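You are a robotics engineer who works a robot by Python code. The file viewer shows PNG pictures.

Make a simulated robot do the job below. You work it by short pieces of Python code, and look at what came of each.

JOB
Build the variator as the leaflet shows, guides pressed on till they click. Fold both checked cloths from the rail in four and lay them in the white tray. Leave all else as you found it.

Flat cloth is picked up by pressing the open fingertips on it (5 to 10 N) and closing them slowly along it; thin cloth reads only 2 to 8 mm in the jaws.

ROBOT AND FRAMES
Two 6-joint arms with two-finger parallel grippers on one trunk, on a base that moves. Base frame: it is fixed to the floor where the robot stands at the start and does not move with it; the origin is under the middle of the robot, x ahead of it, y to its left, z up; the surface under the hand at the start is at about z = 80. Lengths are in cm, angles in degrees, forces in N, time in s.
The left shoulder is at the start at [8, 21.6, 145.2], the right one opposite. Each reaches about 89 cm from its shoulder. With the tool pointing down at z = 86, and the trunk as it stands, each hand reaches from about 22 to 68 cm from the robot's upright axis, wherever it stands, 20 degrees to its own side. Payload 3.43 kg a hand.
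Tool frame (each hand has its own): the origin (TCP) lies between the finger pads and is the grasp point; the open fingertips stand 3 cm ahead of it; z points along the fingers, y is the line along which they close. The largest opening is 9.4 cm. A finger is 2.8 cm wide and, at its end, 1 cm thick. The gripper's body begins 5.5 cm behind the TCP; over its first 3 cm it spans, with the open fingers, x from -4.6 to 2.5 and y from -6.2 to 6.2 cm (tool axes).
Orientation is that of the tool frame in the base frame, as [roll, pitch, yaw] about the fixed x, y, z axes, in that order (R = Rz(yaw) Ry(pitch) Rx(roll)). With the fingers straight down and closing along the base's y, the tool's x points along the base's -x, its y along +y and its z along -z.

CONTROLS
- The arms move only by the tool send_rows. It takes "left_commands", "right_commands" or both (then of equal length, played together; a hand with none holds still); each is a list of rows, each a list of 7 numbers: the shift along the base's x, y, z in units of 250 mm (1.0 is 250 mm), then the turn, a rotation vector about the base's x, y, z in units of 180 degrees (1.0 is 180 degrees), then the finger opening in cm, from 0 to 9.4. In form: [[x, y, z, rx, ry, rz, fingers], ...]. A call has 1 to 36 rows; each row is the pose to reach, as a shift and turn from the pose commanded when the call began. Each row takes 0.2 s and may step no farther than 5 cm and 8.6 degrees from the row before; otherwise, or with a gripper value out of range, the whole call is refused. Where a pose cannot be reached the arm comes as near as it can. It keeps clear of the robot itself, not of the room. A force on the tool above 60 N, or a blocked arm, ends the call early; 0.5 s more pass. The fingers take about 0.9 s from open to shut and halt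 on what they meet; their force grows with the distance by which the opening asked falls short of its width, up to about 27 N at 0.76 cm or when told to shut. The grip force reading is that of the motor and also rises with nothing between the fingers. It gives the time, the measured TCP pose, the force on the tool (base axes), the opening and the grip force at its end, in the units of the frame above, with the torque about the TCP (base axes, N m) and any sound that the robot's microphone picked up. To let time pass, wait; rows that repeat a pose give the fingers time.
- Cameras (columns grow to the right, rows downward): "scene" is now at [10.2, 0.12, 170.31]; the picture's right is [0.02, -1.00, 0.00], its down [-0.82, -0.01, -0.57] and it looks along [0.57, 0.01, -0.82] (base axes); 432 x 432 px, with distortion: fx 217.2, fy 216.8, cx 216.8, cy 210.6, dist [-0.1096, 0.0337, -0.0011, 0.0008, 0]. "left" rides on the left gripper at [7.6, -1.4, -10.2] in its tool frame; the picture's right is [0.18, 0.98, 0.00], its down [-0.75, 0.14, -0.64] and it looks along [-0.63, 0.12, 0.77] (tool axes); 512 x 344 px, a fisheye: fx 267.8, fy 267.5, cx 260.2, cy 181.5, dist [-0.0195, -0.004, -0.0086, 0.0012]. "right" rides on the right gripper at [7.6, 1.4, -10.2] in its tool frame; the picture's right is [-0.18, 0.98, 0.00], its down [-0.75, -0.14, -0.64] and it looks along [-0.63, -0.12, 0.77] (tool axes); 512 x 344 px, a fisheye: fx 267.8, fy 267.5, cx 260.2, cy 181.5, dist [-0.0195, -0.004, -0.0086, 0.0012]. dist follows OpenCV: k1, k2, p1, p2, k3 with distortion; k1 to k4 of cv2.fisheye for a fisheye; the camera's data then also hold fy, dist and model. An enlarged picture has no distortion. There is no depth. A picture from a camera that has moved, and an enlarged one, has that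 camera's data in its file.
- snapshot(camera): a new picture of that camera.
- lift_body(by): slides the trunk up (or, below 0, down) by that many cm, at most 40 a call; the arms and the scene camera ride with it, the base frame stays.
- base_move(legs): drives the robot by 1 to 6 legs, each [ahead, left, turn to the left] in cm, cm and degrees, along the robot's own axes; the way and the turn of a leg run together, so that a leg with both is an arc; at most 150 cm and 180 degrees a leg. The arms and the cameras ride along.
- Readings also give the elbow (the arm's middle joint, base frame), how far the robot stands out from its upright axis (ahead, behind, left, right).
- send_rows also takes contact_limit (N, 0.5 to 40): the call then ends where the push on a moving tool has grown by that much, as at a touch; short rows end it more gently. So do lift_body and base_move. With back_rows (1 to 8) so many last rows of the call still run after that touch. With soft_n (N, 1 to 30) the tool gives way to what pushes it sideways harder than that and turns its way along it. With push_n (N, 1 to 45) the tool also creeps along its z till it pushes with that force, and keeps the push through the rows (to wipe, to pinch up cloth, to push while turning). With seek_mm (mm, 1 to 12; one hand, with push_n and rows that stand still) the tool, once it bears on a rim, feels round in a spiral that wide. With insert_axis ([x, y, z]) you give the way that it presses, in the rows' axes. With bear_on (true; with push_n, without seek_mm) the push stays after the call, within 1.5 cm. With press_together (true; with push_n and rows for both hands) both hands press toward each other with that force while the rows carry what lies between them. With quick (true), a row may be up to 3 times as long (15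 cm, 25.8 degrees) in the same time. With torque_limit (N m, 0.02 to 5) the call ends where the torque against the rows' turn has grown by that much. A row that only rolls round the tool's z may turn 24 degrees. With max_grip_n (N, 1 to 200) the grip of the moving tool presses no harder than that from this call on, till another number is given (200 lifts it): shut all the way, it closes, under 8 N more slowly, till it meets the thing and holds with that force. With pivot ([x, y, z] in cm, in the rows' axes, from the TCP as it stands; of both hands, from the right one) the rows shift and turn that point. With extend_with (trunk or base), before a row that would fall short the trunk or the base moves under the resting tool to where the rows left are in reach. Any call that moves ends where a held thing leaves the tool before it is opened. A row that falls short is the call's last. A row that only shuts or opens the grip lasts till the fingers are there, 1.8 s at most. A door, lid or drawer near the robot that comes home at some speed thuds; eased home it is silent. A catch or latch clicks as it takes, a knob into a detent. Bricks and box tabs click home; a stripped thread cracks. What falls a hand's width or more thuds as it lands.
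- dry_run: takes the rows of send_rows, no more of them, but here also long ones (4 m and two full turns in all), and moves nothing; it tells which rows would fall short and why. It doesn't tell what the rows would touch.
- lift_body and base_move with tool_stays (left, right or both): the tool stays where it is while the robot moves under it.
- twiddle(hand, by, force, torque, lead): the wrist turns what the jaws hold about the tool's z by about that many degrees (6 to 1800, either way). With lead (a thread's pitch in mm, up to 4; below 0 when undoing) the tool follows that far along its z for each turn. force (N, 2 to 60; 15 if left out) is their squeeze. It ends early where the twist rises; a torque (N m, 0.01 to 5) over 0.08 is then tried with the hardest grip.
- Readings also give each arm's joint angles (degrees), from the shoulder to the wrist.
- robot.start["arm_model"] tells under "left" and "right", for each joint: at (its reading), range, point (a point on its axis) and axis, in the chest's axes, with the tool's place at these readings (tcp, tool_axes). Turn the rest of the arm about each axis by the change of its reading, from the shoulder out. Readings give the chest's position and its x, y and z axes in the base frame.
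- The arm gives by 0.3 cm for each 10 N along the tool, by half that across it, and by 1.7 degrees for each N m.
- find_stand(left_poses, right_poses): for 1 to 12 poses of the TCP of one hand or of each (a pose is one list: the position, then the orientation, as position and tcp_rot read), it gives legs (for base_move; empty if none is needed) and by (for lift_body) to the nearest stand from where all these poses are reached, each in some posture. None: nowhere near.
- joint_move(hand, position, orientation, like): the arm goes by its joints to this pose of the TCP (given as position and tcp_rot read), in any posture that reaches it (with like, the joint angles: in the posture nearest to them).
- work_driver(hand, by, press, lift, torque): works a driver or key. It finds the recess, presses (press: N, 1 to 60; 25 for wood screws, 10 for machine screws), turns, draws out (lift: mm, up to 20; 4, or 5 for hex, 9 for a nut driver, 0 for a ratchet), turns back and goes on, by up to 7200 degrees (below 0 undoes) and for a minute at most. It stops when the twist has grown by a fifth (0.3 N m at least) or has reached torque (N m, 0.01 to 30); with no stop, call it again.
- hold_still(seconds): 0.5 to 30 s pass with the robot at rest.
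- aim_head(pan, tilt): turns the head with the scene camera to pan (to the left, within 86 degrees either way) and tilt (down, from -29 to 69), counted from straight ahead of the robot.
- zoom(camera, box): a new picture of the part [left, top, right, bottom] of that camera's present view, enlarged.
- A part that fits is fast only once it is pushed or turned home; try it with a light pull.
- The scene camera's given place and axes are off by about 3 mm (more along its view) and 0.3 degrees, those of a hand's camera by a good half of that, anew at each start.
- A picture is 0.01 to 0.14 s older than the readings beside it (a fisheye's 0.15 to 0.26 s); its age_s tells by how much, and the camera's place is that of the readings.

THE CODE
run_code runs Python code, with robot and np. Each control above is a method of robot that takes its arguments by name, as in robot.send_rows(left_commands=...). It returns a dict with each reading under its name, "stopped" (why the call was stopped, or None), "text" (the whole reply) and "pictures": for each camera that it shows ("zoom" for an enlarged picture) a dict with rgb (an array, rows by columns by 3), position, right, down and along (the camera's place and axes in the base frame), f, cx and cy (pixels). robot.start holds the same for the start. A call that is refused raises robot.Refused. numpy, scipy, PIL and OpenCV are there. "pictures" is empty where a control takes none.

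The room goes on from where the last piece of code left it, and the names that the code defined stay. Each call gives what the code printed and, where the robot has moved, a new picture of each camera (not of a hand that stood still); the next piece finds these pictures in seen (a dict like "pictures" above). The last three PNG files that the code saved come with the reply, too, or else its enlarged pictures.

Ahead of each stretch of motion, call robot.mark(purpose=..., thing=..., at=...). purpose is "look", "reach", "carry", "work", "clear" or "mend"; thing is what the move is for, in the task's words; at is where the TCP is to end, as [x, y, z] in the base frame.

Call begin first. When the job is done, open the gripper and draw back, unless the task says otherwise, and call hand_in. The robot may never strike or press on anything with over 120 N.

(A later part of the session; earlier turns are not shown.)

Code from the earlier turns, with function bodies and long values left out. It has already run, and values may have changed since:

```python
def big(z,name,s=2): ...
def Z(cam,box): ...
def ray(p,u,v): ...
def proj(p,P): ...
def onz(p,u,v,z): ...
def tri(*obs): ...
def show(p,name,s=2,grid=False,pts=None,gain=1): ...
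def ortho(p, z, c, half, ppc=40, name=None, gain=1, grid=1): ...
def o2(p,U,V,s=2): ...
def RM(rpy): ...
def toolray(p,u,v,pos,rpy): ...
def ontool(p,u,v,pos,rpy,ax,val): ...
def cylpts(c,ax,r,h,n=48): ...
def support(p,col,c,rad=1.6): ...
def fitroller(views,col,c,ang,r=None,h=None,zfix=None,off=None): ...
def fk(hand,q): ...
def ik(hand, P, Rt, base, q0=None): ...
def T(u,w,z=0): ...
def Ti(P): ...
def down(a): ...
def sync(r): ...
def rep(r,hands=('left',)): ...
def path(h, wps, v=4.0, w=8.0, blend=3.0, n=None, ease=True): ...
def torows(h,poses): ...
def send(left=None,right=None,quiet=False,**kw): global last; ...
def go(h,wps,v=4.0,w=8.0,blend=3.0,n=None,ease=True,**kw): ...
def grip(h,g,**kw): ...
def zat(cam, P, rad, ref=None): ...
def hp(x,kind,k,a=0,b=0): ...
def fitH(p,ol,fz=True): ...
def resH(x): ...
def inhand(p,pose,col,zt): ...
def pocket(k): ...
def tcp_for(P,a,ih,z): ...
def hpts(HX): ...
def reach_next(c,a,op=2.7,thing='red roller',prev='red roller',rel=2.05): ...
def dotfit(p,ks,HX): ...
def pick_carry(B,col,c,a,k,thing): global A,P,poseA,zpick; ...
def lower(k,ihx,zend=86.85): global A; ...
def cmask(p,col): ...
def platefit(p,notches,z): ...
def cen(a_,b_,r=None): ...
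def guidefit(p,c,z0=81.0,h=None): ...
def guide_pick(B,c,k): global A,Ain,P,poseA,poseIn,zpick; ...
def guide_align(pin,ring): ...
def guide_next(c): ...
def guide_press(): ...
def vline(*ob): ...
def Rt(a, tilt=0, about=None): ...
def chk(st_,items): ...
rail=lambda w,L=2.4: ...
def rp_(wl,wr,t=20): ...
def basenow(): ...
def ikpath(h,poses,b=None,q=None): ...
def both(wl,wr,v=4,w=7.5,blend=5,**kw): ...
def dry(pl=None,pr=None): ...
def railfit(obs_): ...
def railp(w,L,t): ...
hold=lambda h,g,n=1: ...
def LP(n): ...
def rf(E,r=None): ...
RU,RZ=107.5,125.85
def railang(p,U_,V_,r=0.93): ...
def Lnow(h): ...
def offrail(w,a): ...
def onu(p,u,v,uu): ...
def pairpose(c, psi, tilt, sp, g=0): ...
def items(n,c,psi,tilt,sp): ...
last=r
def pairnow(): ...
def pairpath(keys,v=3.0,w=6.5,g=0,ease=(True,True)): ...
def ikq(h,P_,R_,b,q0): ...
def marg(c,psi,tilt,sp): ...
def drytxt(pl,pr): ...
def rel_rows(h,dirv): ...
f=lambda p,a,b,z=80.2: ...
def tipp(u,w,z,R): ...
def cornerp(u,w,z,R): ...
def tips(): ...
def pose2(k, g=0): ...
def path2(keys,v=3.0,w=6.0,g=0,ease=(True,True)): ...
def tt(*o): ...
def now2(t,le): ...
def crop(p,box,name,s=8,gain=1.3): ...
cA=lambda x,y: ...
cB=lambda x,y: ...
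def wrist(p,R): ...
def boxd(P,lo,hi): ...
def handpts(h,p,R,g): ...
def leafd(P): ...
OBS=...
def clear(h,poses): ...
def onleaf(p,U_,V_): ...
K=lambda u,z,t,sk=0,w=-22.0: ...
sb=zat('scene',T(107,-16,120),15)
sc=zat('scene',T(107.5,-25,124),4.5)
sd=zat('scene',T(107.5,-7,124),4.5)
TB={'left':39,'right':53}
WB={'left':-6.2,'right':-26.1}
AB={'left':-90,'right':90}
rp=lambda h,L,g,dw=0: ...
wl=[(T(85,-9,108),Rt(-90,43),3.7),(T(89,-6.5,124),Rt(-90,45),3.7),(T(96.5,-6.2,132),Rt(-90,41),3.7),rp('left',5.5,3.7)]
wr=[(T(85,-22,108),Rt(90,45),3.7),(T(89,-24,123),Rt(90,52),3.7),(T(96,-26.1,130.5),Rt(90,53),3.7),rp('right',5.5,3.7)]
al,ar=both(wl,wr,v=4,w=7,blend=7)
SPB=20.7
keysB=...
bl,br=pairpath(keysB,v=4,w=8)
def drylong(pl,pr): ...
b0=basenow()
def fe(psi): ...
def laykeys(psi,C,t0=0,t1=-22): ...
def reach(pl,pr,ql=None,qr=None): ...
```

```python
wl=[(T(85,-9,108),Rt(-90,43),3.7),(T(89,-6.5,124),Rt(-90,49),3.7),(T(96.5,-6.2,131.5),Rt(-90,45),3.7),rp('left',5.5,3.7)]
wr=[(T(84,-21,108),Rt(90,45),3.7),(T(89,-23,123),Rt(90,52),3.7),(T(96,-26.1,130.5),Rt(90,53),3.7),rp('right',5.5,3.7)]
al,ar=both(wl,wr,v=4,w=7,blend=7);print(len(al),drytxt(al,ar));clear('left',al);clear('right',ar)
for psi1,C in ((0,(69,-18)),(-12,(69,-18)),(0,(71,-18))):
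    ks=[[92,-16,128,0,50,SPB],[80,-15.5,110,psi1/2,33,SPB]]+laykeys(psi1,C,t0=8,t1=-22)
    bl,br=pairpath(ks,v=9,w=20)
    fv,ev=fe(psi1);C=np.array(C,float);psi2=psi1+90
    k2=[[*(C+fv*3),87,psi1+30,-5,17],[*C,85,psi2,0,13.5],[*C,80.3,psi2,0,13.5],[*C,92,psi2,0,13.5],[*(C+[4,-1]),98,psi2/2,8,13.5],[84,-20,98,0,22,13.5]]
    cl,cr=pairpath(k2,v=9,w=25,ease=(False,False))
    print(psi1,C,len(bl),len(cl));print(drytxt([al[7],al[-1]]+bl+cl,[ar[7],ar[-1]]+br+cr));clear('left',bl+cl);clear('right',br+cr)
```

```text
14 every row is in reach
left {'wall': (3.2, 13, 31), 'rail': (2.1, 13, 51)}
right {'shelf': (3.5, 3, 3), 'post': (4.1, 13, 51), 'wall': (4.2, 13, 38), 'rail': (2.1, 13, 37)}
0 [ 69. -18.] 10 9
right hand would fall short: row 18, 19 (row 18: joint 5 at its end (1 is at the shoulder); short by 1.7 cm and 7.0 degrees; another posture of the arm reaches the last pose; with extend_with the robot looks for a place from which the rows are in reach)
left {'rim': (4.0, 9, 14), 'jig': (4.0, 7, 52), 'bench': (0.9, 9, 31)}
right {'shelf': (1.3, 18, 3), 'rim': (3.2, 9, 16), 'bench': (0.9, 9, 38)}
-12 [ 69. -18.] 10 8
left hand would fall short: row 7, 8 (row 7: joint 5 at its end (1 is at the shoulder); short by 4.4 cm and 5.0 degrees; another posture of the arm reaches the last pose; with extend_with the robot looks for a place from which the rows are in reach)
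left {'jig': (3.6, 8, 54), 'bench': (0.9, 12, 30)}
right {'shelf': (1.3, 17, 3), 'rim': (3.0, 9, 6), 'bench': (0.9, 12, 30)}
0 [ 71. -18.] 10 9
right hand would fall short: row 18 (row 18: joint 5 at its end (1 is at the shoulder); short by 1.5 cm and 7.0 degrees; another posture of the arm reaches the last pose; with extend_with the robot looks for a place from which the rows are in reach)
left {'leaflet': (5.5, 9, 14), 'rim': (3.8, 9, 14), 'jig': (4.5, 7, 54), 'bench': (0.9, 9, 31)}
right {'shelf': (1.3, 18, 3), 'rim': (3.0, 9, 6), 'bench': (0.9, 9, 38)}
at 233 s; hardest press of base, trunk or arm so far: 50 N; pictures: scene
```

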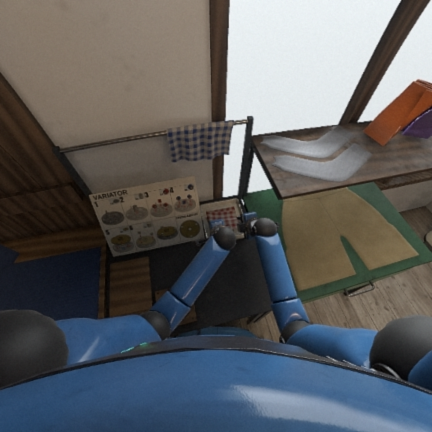

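```python
robot.mark(purpose='reach',thing='blue checked cloth',at=[float(x) for x in rp('left',1.7,3.7)[0]])
r=send(left=al,right=ar)
z1=Z('right',[130,0,390,220]);show(z1,'b.png',2,gain=1.1,pts=[T(RU,w,RZ)-Rt(0,53)[:,2]*.93 for w in (-27.5,-24.7)])
z2=Z('left',[130,0,390,220]);show(z2,'a.png',2,gain=1.2,pts=[T(RU,w,RZ)-Rt(0,39)[:,2]*.93 for w in (-4.8,-7.6)])
z3=zat('scene',T(96,-22,81),13);show(z3,'c.png',2,gain=1.5)
```

```text
t 237.3 stopped: None
 left pos [96.81, -38.52, 129.9] rot [141.0, 0.1, 71.5] F [0.0, -1.2, 0.2] M [0.38, -0.01, 0.04] w 3.72 gf 0.1 q [-10.3, 44.7, 0.0, 100.0, -15.4, -107.6, -75.6]
 right pos [89.84, -57.2, 129.08] rot [-127.3, 0.0, -108.1] F [0.0, 3.1, -0.1] M [-0.19, -0.08, -0.24] w 3.68 gf 0.0 q [-15.6, 42.0, 0.0, 95.1, -1.3, -84.5, -88.9]
 left joints allow a turn about the tool's z of: [90.0, -240.0]
 right joints allow a turn about the tool's z of: [260.0, -80.0]
 hardest press of base, trunk or arm so far: 50 N
 stops so far: 1
at 237 s; hardest press of base, trunk or arm so far: 50 N; pictures: scene, right, left, b.png, a.png, c.png
```

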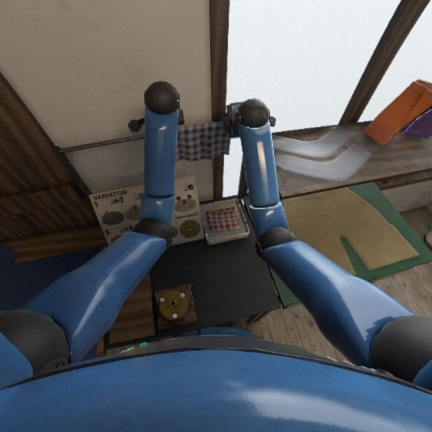

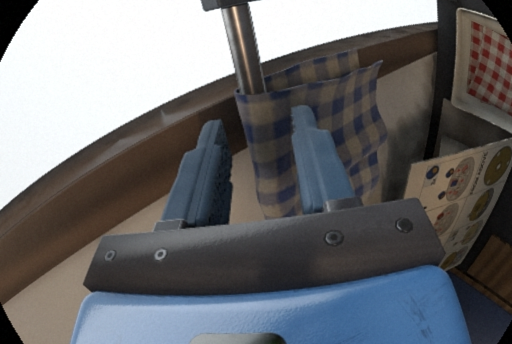

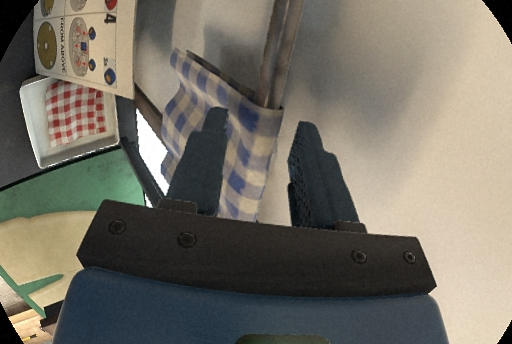

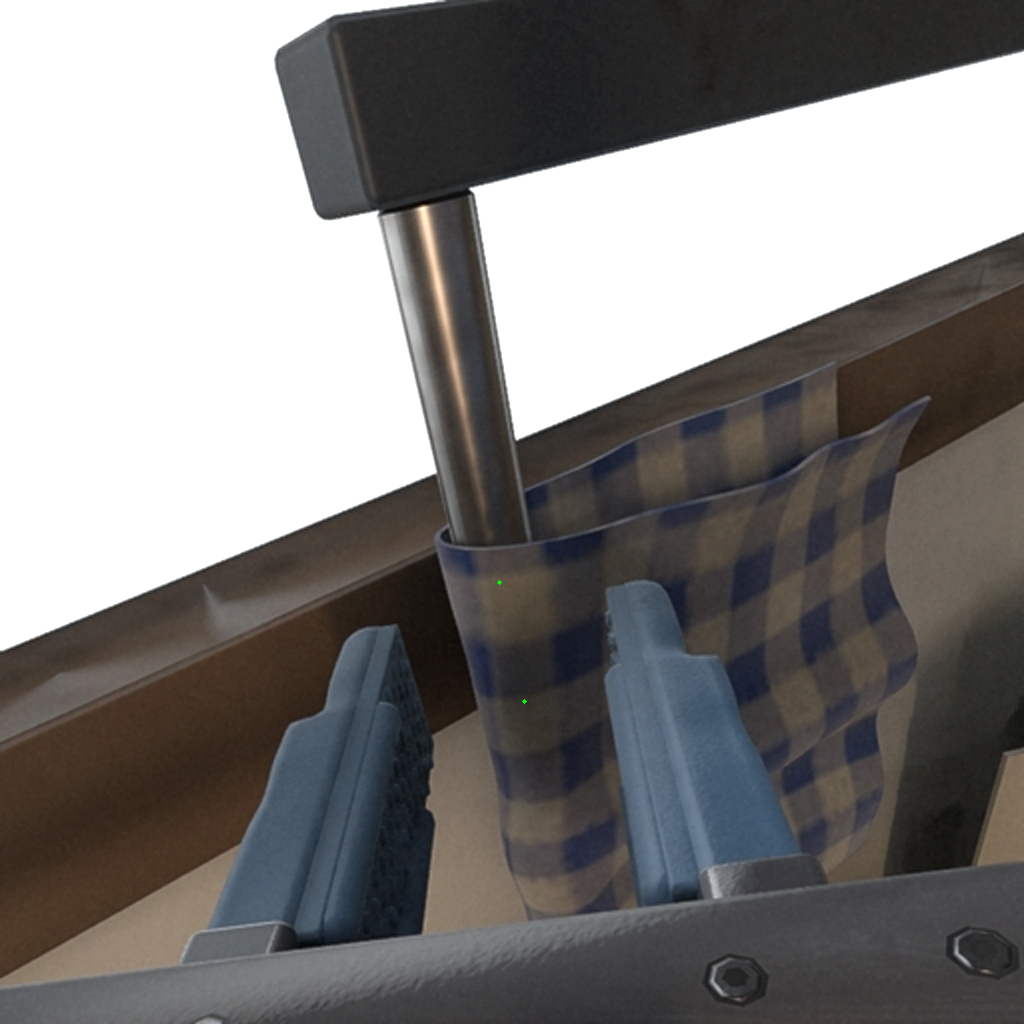

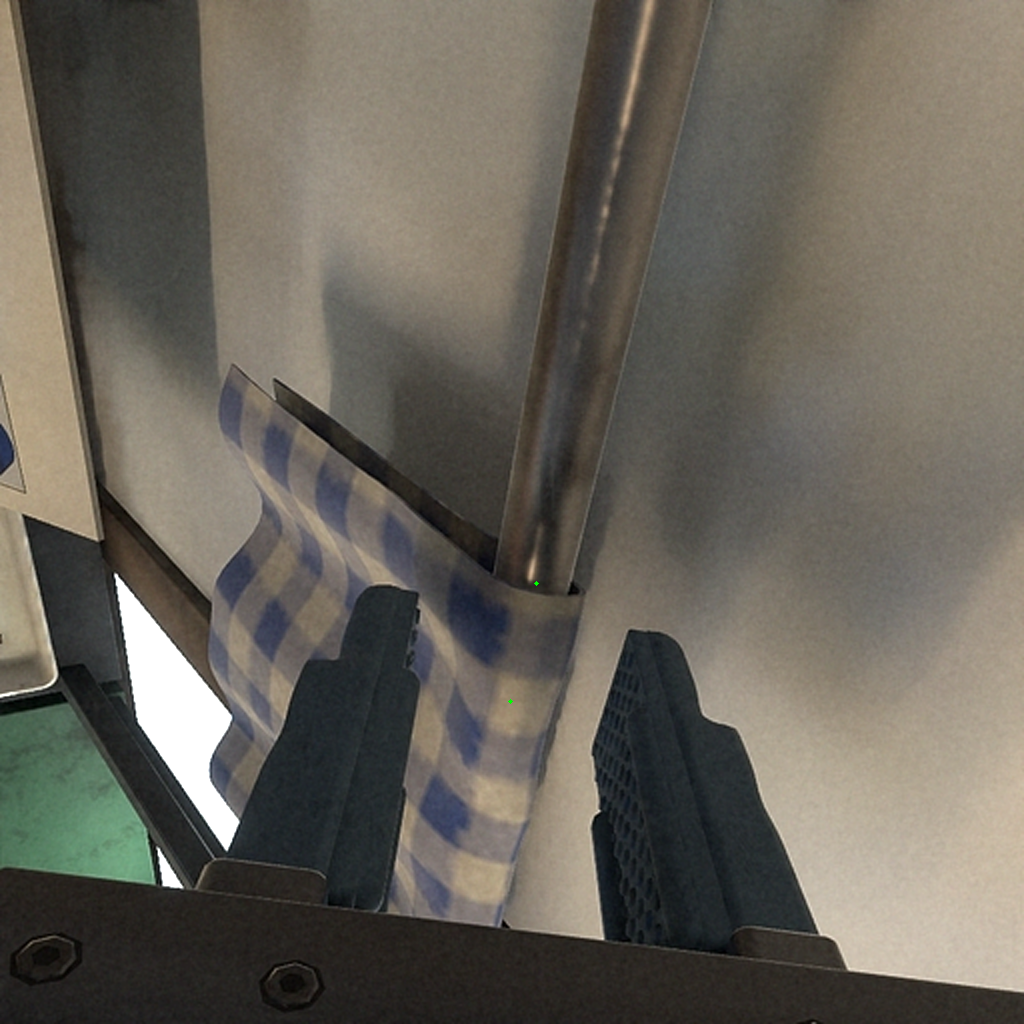

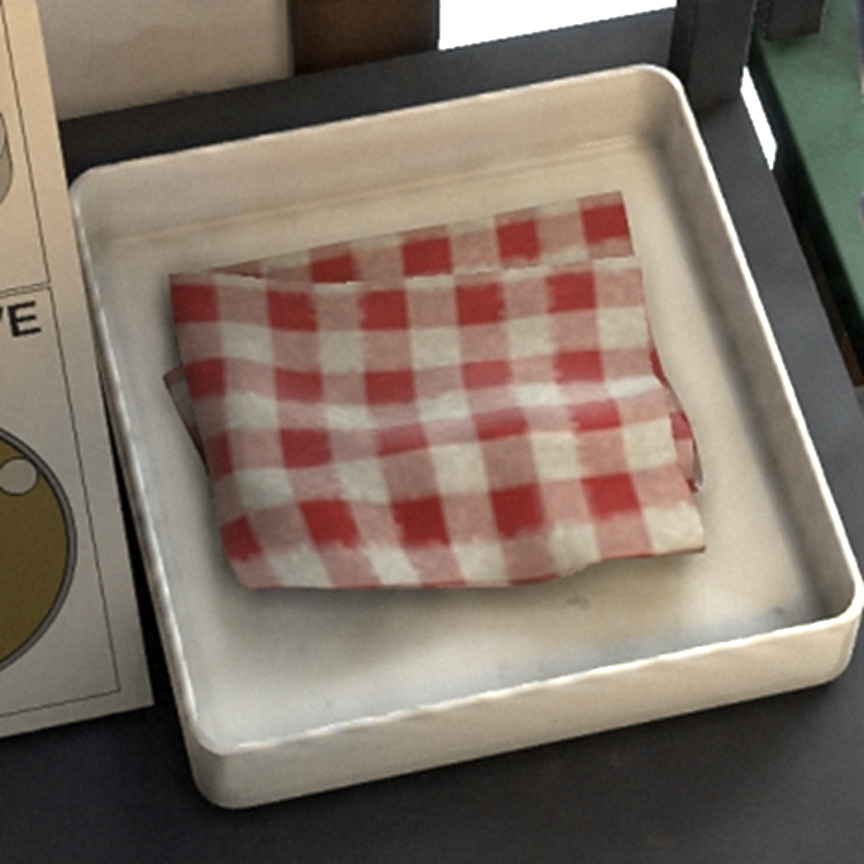

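```python
print('front right',tt(o2(z1,929,398),o2(sb,727,575)),'front left',tt(o2(z2,233,365),o2(sb,127,649)))
def alongw(p,a,b,ws):
    o_,d_=ray(*o2(p,a,b));o_=Ti(o_);d_=Ti(d_);return [np.round(o_+d_*(w-o_[1])/d_[1],1) for w in ws]
print('back right',alongw(z1,836,362,(-27,-27.5,-28,-28.5)))
print('back left',alongw(z2,275,380,(-4.5,-5,-5.5,-6)))
print(railang(z1,490,546),railang(z2,535,593))
for p,xa,ya,xb,yb,t in ((z1,381,213,473,192,53),(z1,447,530,527,520,53),(z2,590,50,703,50,39),(z2,497,565,575,575,39)):
    o_,d_=ray(*o2(p,(xa+xb)/2,(ya+yb)/2));o_=Ti(o_);d_=Ti(d_);v=np.array([RU,RZ])-o_[[0,2]];b_=d_[[0,2]]/np.linalg.norm(d_[[0,2]]);print('miss',round(float(b_[0]*v[1]-b_[1]*v[0]),2))
```

```text
front right (array([106.59, -26.76, 112.2 ]), [0.234, 0.234]) front left (array([106.4 ,  -4.21, 113.61]), [0.095, 0.095])
back right [array([111. , -27. , 109.7]), array([109.8, -27.5, 111.5]), array([108.5, -28. , 113.3]), array([107.3, -28.5, 115.1])]
back left [array([107.4,  -4.5, 114.2]), array([108.3,  -5. , 112.3]), array([109.2,  -5.5, 110.4]), array([110.1,  -6. , 108.5])]
(50.8, array([106.78, -28.26, 126.44])) (37.1, array([106.94,  -5.02, 126.59]))
miss 0.01
miss -0.1
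miss -0.05
miss -0.05
at 237 s; hardest press of base, trunk or arm so far: 50 N; pictures: none, as the robot has not moved
```

```python
TB={'left':41,'right':57};WB={'left':-6.7,'right':-26.55}
def Lb(h):
    q=Ti(last[h+'_position']);d=Ti(Rt(0,TB[h])[:,2]);v=np.array([RU,q[1],RZ])-q;return round(float(v@d),2),round(float(np.cross(d,v)[1]),2)
al=[rp('left',L,3.7) for L in (4.9,3.9,2.8,2.0,1.7)];ar=[rp('right',L,3.7) for L in (4.9,3.9,2.8,2.0,1.7)]
clear('left',al);clear('right',ar)
robot.mark(purpose='reach',thing='blue checked cloth',at=[float(x) for x in al[-1][0]])
r=send(left=al,right=ar)
r=send(left=[rp('left',1.7,0)],right=[rp('right',1.7,0)],max_grip_n=3)
print(Lb('left'),Lb('right'))
z1=Z('right',[170,50,350,220]);show(z1,'b.png',2,gain=1.2)
z2=Z('left',[170,50,350,220]);show(z2,'a.png',2,gain=1.3)
```

```text
left {'wall': (0.9, 4, 45), 'rail': (0.9, 2, 30)}
right {'post': (3.5, 4, 44), 'wall': (1.3, 4, 38), 'rail': (0.9, 2, 37)}
t 239.5 stopped: None
 left pos [98.78, -39.67, 127.03] rot [139.2, 0.1, 71.5] F [-0.9, 0.2, 0.2] M [0.22, -0.23, -0.15] w 3.72 gf 0.0 q [-10.1, 43.1, 0.0, 95.4, -15.4, -99.7, -74.2]
 right pos [92.39, -58.46, 126.75] rot [-123.3, 0.4, -108.1] F [-0.8, 2.2, 0.8] M [-0.06, -0.23, -0.17] w 3.68 gf 0.0 q [-15.0, 41.2, 0.0, 89.0, -0.6, -73.5, -88.9]
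 left joints allow a turn about the tool's z of: [90.0, -240.0]
 right joints allow a turn about the tool's z of: [260.0, -80.0]
 hardest press of base, trunk or arm so far: 50 N
 stops so far: 1
t 241.5 stopped: None
 left pos [98.93, -39.74, 127.15] rot [138.9, 0.1, 71.5] F [2.1, -2.3, 3.2] M [0.38, -0.36, -0.07] w 2.0 gf 2.9 q [-10.0, 43.1, 0.0, 95.4, -15.4, -99.5, -74.3]
 right pos [92.49, -58.52, 126.82] rot [-122.7, 0.3, -108.1] F [1.0, 1.4, 2.4] M [-0.27, -0.08, -0.07] w 2.0 gf 3.1 q [-15.0, 41.0, 0.0, 89.2, -0.7, -72.9, -89.0]
 left joints allow a turn about the tool's z of: [90.0, -240.0]
 right joints allow a turn about the tool's z of: [260.0, -80.0]
 hardest press of base, trunk or arm so far: 50 N
 stops so far: 1
(1.7, 0.03) (1.63, 0.1)
at 242 s; hardest press of base, trunk or arm so far: 50 N; pictures: scene, right, left, b.png, a.png
```

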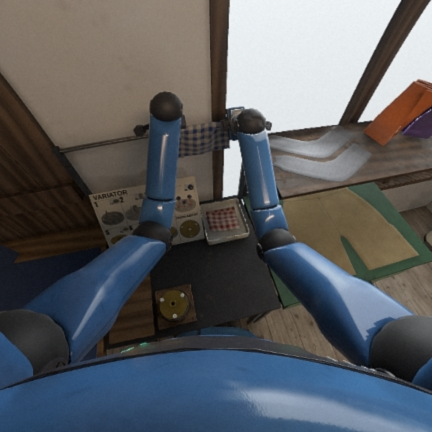

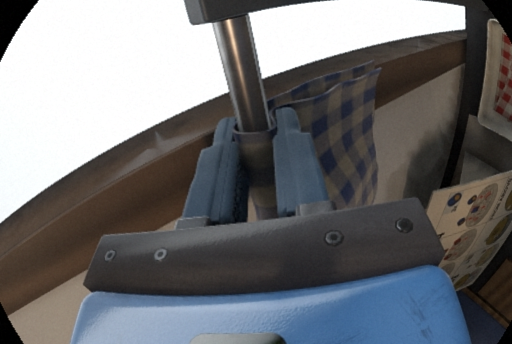

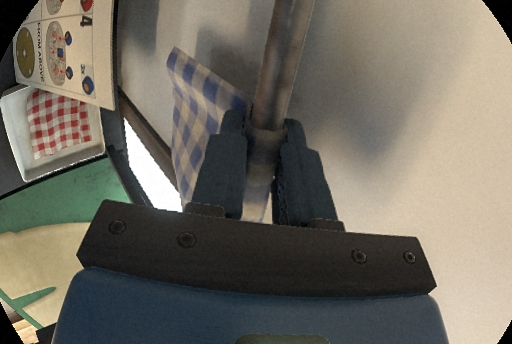

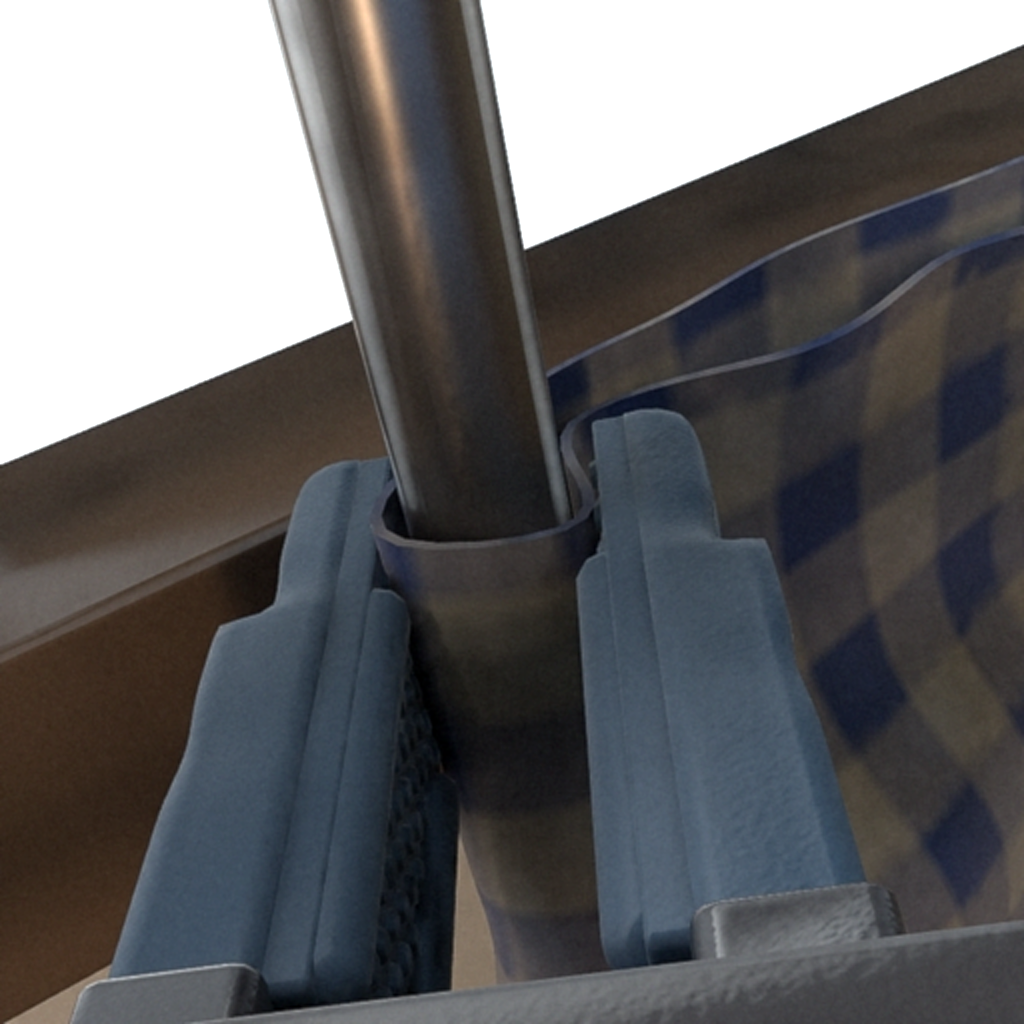

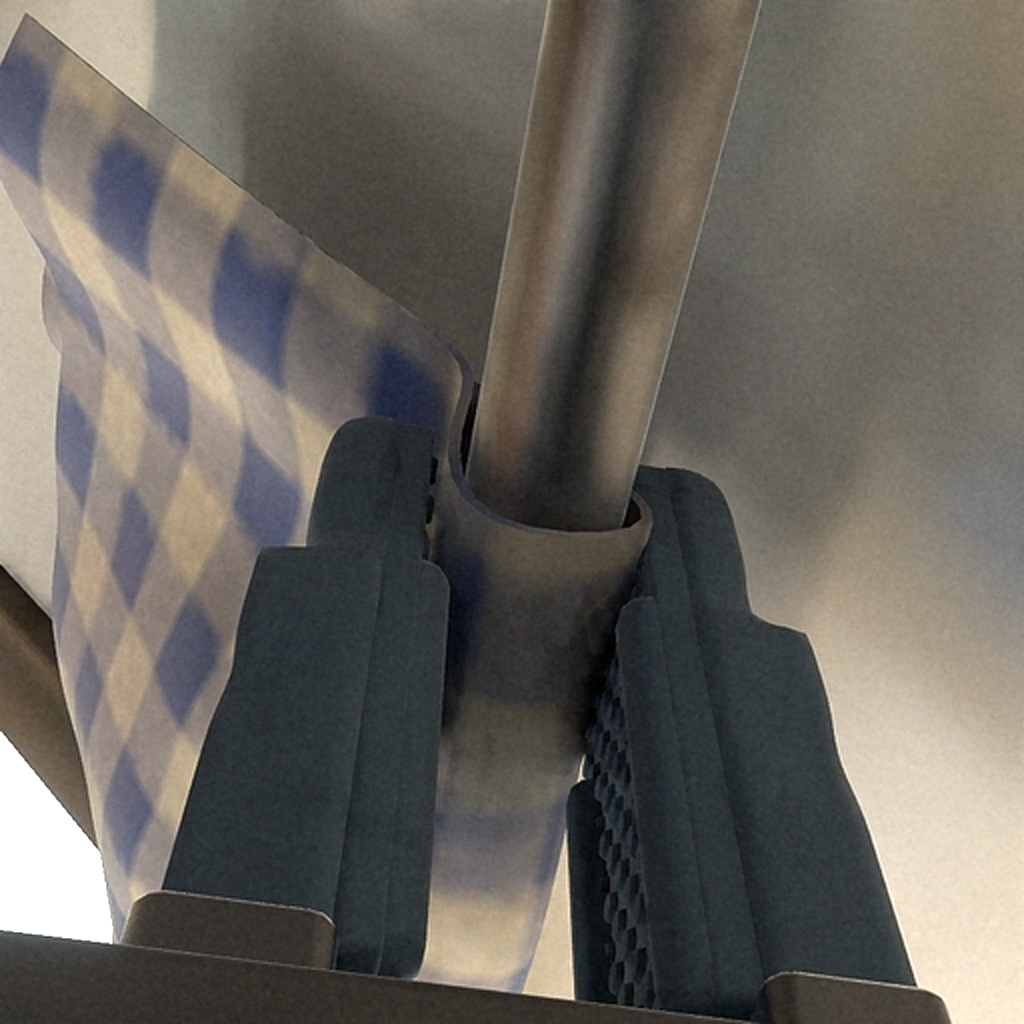

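```python
robot.mark(purpose='work',thing='blue checked cloth',at=[float(x) for x in rp('left',3.6,0)[0]])
Ls=np.linspace(1.7,3.4,23)[1:]
r=send(left=[rp('left',L,0) for L in Ls],right=[rp('right',L,0) for L in Ls],max_grip_n=3)
print(Lb('left'),Lb('right'))
z1=Z('right',[190,60,320,190]);show(z1,'b.png',2,gain=1.2)
z2=Z('left',[200,60,330,190]);show(z2,'a.png',2,gain=1.3)
```

```text
t 246.4 stopped: None
 left pos [98.16, -39.42, 128.12] rot [139.0, 0.1, 71.6] F [6.5, -1.9, -2.5] M [0.16, -0.38, -0.04] w 1.98 gf 2.8 q [-10.5, 43.3, 0.0, 97.9, -16.0, -102.1, -74.7]
 right pos [91.46, -58.14, 127.52] rot [-122.8, 0.3, -108.1] F [4.8, -0.4, 2.0] M [-0.03, 0.07, -0.22] w 1.96 gf 2.5 q [-15.0, 40.0, 0.0, 92.9, -0.7, -75.6, -89.0]
 left joints allow a turn about the tool's z of: [90.0, -240.0]
 right joints allow a turn about the tool's z of: [260.0, -80.0]
 hardest press of base, trunk or arm so far: 50 N
 stops so far: 1
(2.98, 0.04) (2.93, 0.09)
at 247 s; hardest press of base, trunk or arm so far: 50 N; pictures: scene, right, left, b.png, a.png
```

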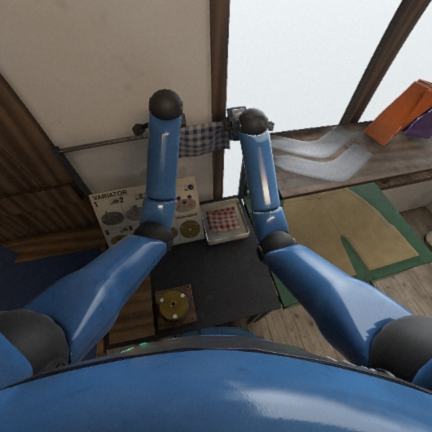

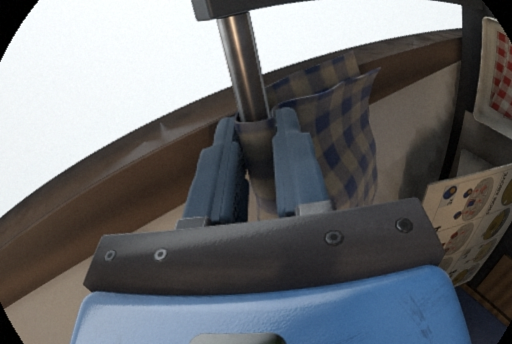

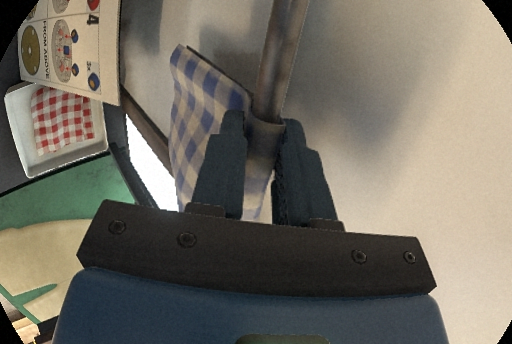

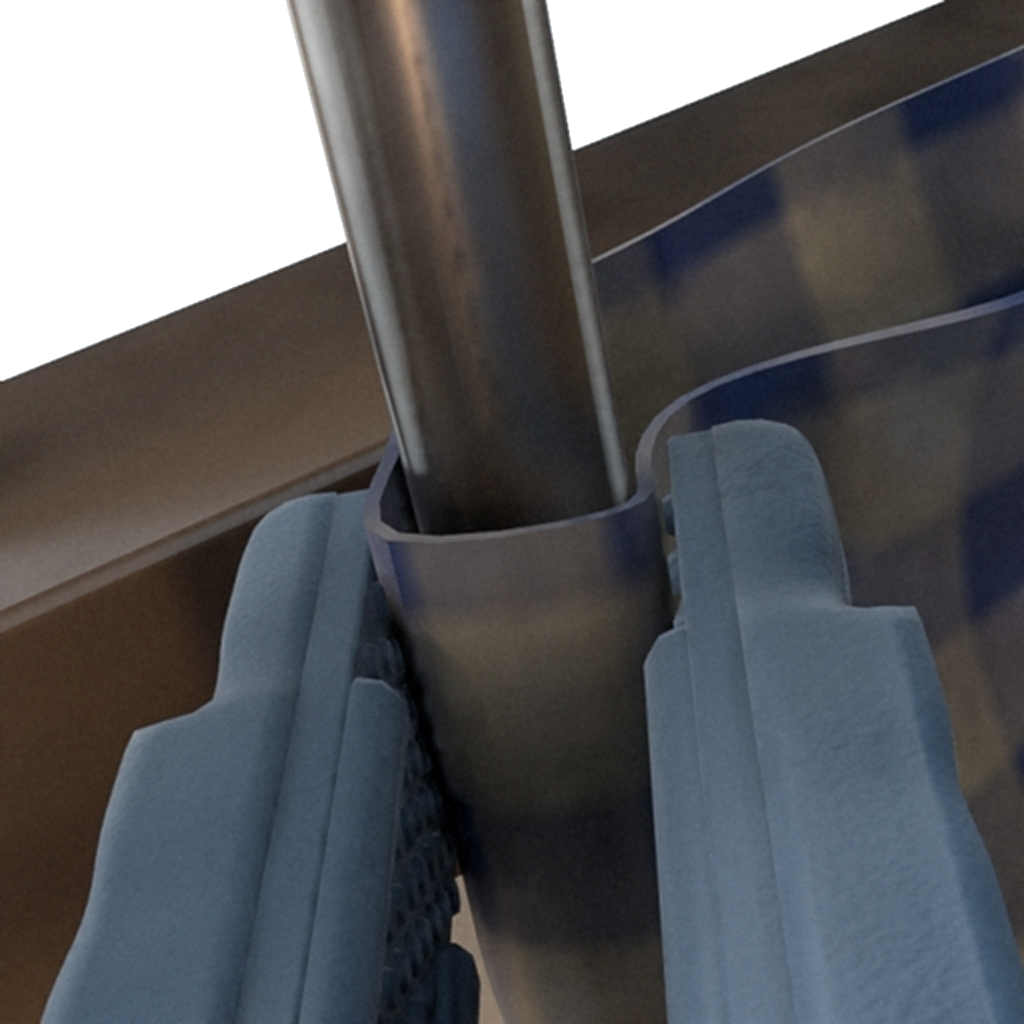

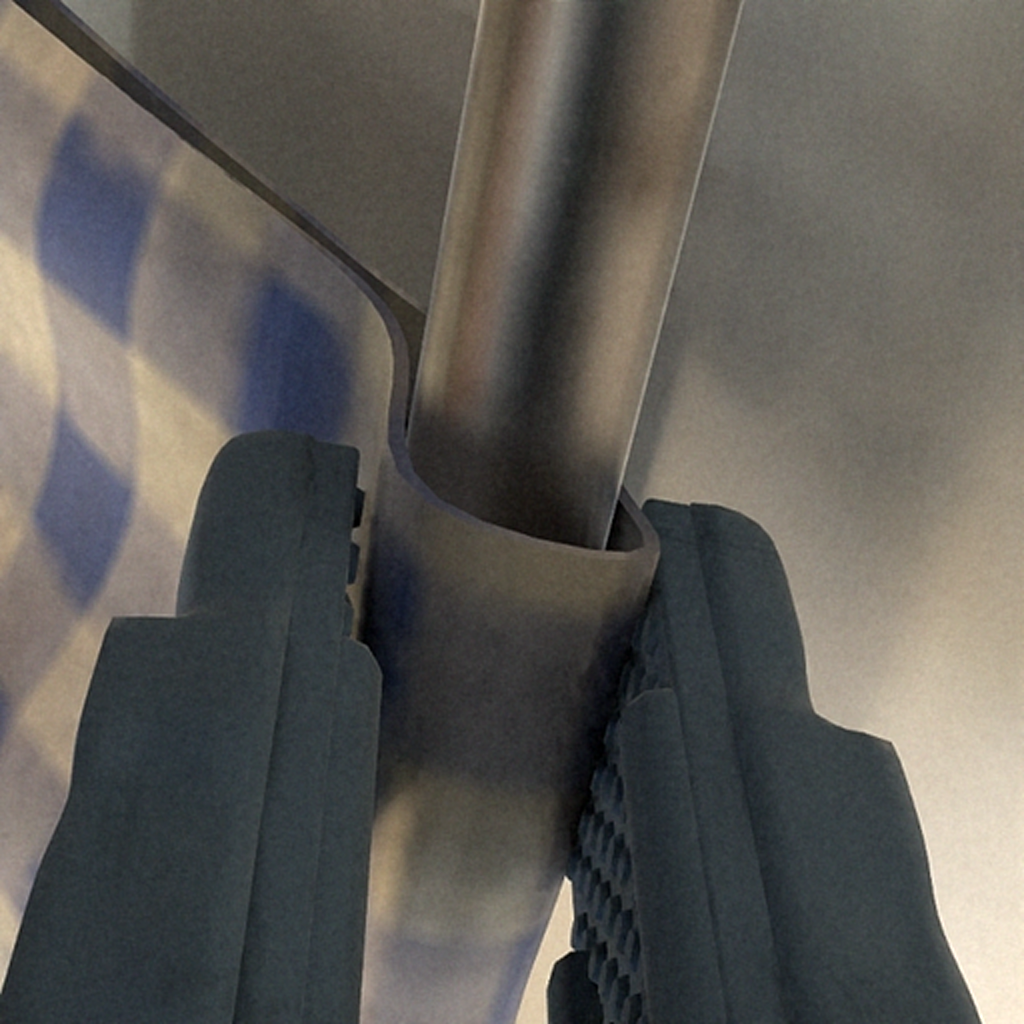

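```python
Ls=[3.45,3.5,3.55,3.6,3.64]
r=send(left=[rp('left',L,0) for L in Ls],right=[rp('right',L,0) for L in Ls],max_grip_n=3)
print(Lb('left'),Lb('right'))
z1=Z('right',[190,60,320,190]);show(z1,'b.png',2,gain=1.2)
z2=Z('left',[200,60,330,190]);show(z2,'a.png',2,gain=1.3)
```

```text
t 249.5 stopped: None
 left pos [97.52, -39.28, 128.71] rot [138.6, 0.0, 71.6] F [0.8, -1.6, 3.6] M [0.26, -0.24, 0.01] w 1.36 gf 3.7 q [-10.8, 43.2, 0.0, 98.7, -16.3, -102.7, -74.8]
 right pos [90.8, -57.98, 127.93] rot [-122.8, 0.3, -108.0] F [0.9, 1.1, 2.9] M [-0.25, -0.04, -0.12] w 1.4 gf 1.5 q [-15.0, 39.9, 0.0, 93.8, -0.6, -76.5, -89.1]
 left joints allow a turn about the tool's z of: [90.0, -240.0]
 right joints allow a turn about the tool's z of: [260.0, -80.0]
 hardest press of base, trunk or arm so far: 50 N
 stops so far: 1
(3.85, -0.07) (3.72, 0.06)
at 251 s; hardest press of base, trunk or arm so far: 50 N; pictures: scene, right, left, b.png, a.png
```

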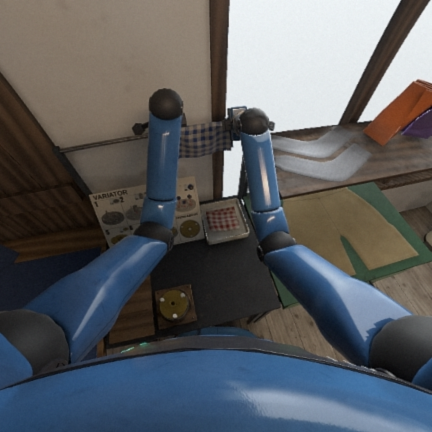

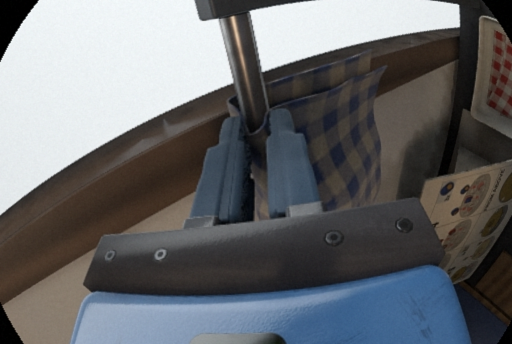

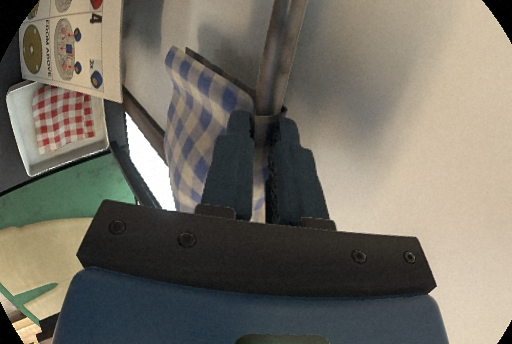

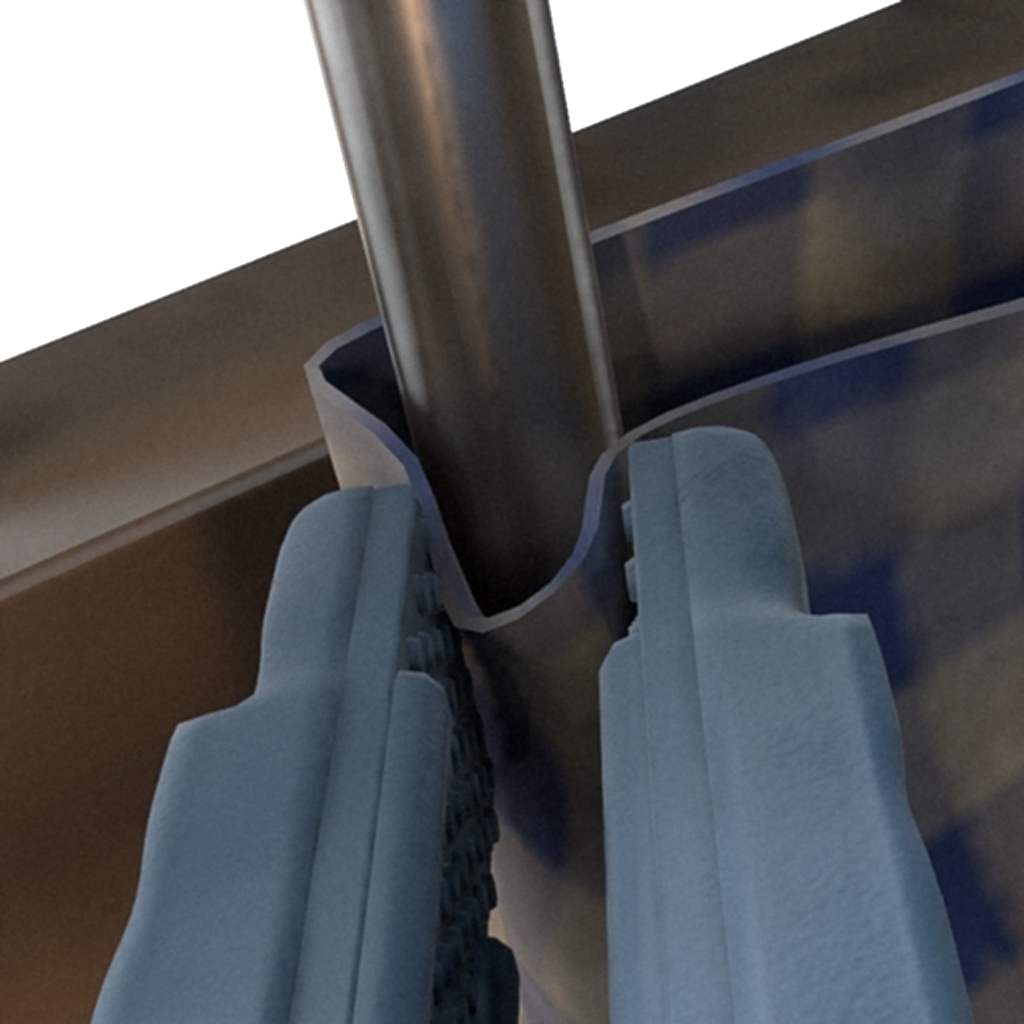

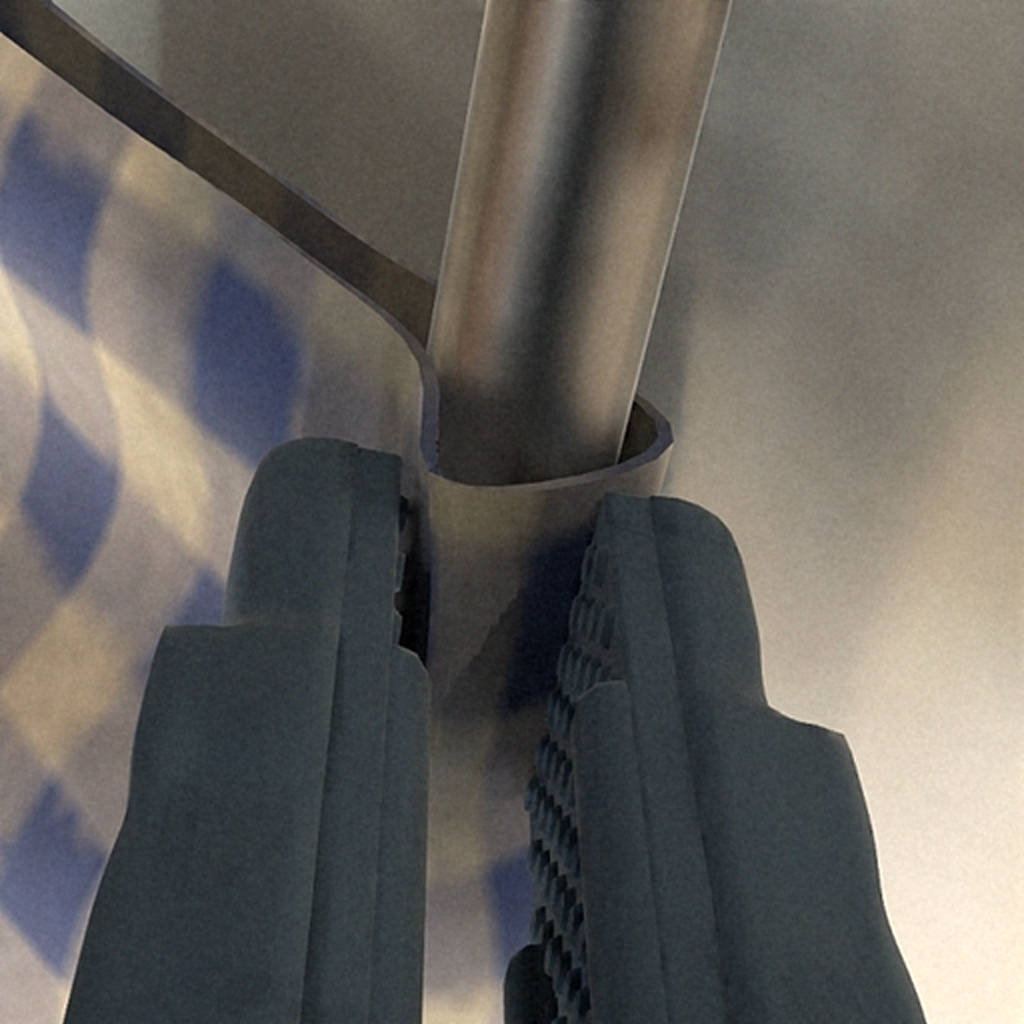

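```python
r=send(left=[rp('left',3.58,0)]*3,right=[rp('right',3.64,0)]*3,max_grip_n=200)
print(Lb('left'),Lb('right'))
z1=Z('right',[205,70,305,170]);show(z1,'b.png',2,gain=1.3)
z2=Z('left',[215,70,315,170]);show(z2,'a.png',2,gain=1.5)
```

```text
t 251.7 stopped: None
 left pos [97.18, -39.17, 128.65] rot [139.3, -0.2, 71.7] F [-5.7, 1.7, 1.8] M [0.28, 0.05, 0.05] w 0.32 gf 4.7 q [-10.9, 43.4, 0.0, 98.5, -16.4, -103.4, -74.8]
 right pos [90.49, -57.85, 127.98] rot [-123.4, 0.4, -108.0] F [-2.4, 2.6, 0.2] M [-0.1, 0.07, -0.03] w 0.44 gf 2.5 q [-14.9, 40.0, 0.0, 93.9, -0.5, -77.3, -89.1]
 left joints allow a turn about the tool's z of: [90.0, -240.0]
 right joints allow a turn about the tool's z of: [260.0, -80.0]
 hardest press of base, trunk or arm so far: 50 N
 stops so far: 1
(4.04, -0.38) (4.03, -0.08)
at 253 s; hardest press of base, trunk or arm so far: 50 N; pictures: scene, right, left, b.png, a.png
```

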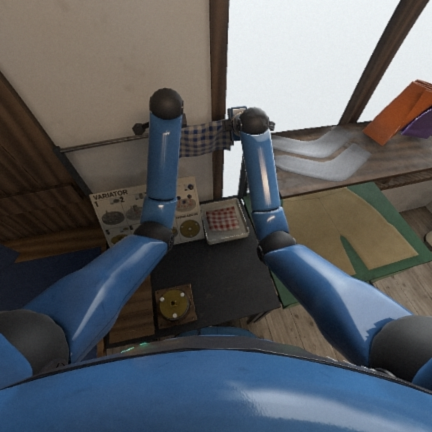

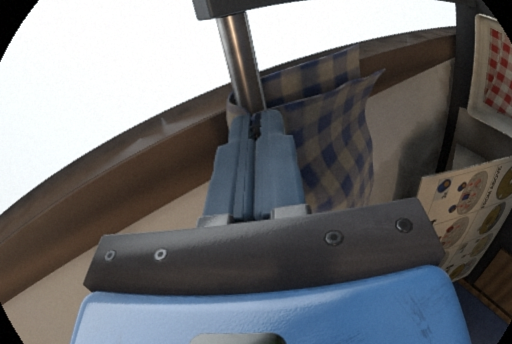

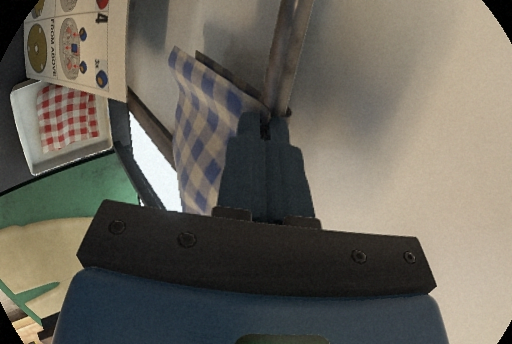

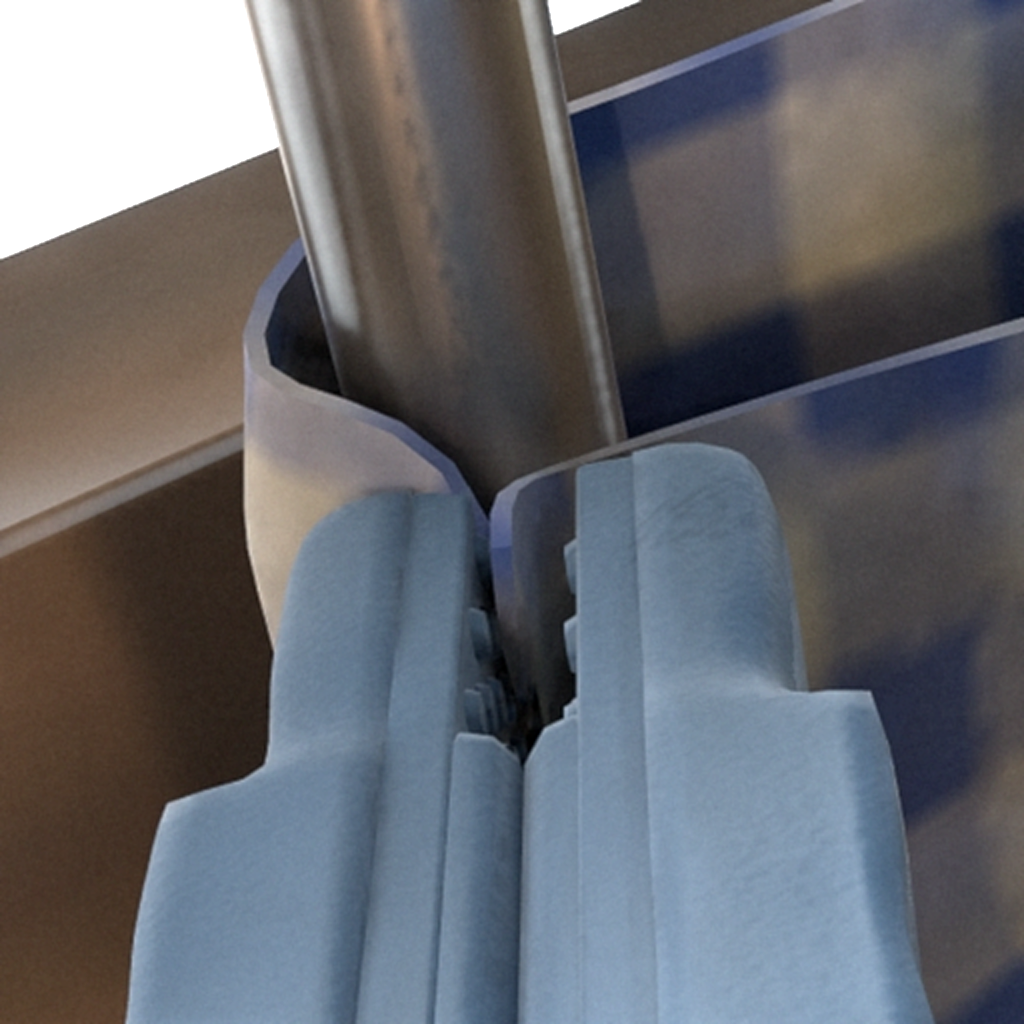

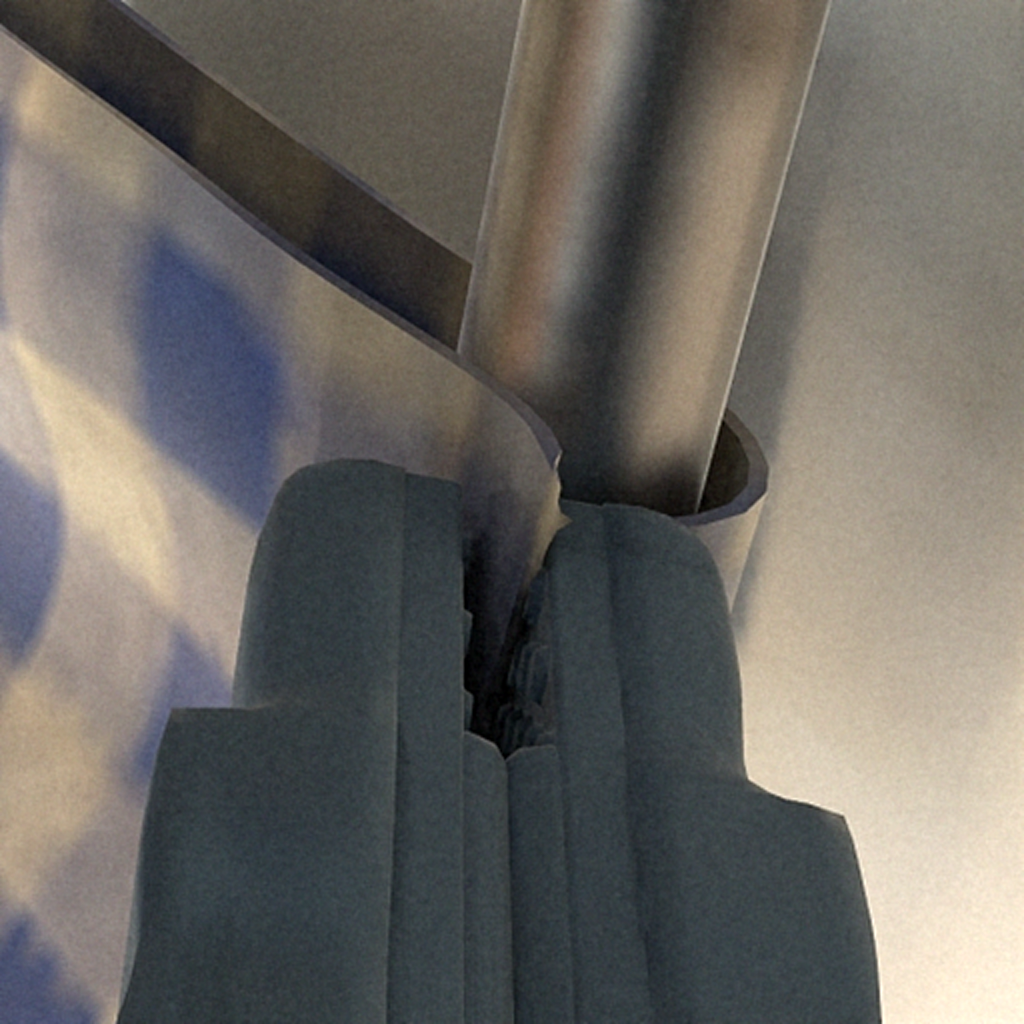

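```python
Ls=[3.9,4.3,4.8,5.4,5.9,6.2]
r=send(left=[rp('left',L,0) for L in Ls],right=[rp('right',L,0) for L in Ls])
z1=Z('right',[170,30,390,200]);show(z1,'b.png',2,gain=1.3)
z2=Z('left',[140,30,340,200]);show(z2,'a.png',2,gain=1.3)
```

```text
t 254.3 stopped: None
 left pos [95.98, -38.75, 130.46] rot [139.2, -0.2, 71.6] F [0.9, -0.7, -0.4] M [0.21, 0.03, -0.16] w 0.28 gf 4.7 q [-11.6, 44.0, 0.0, 102.1, -17.2, -107.4, -75.7]
 right pos [88.81, -57.32, 129.14] rot [-122.9, 0.3, -108.0] F [1.1, 0.4, -1.6] M [0.0, -0.14, 0.11] w 0.26 gf 26.7 q [-15.0, 38.5, 0.0, 99.5, -0.6, -81.0, -89.2]
 left joints allow a turn about the tool's z of: [90.0, -240.0]
 right joints allow a turn about the tool's z of: [260.0, -80.0]
 hardest press of base, trunk or arm so far: 50 N
 stops so far: 1
at 255 s; hardest press of base, trunk or arm so far: 50 N; pictures: scene, right, left, b.png, a.png
```

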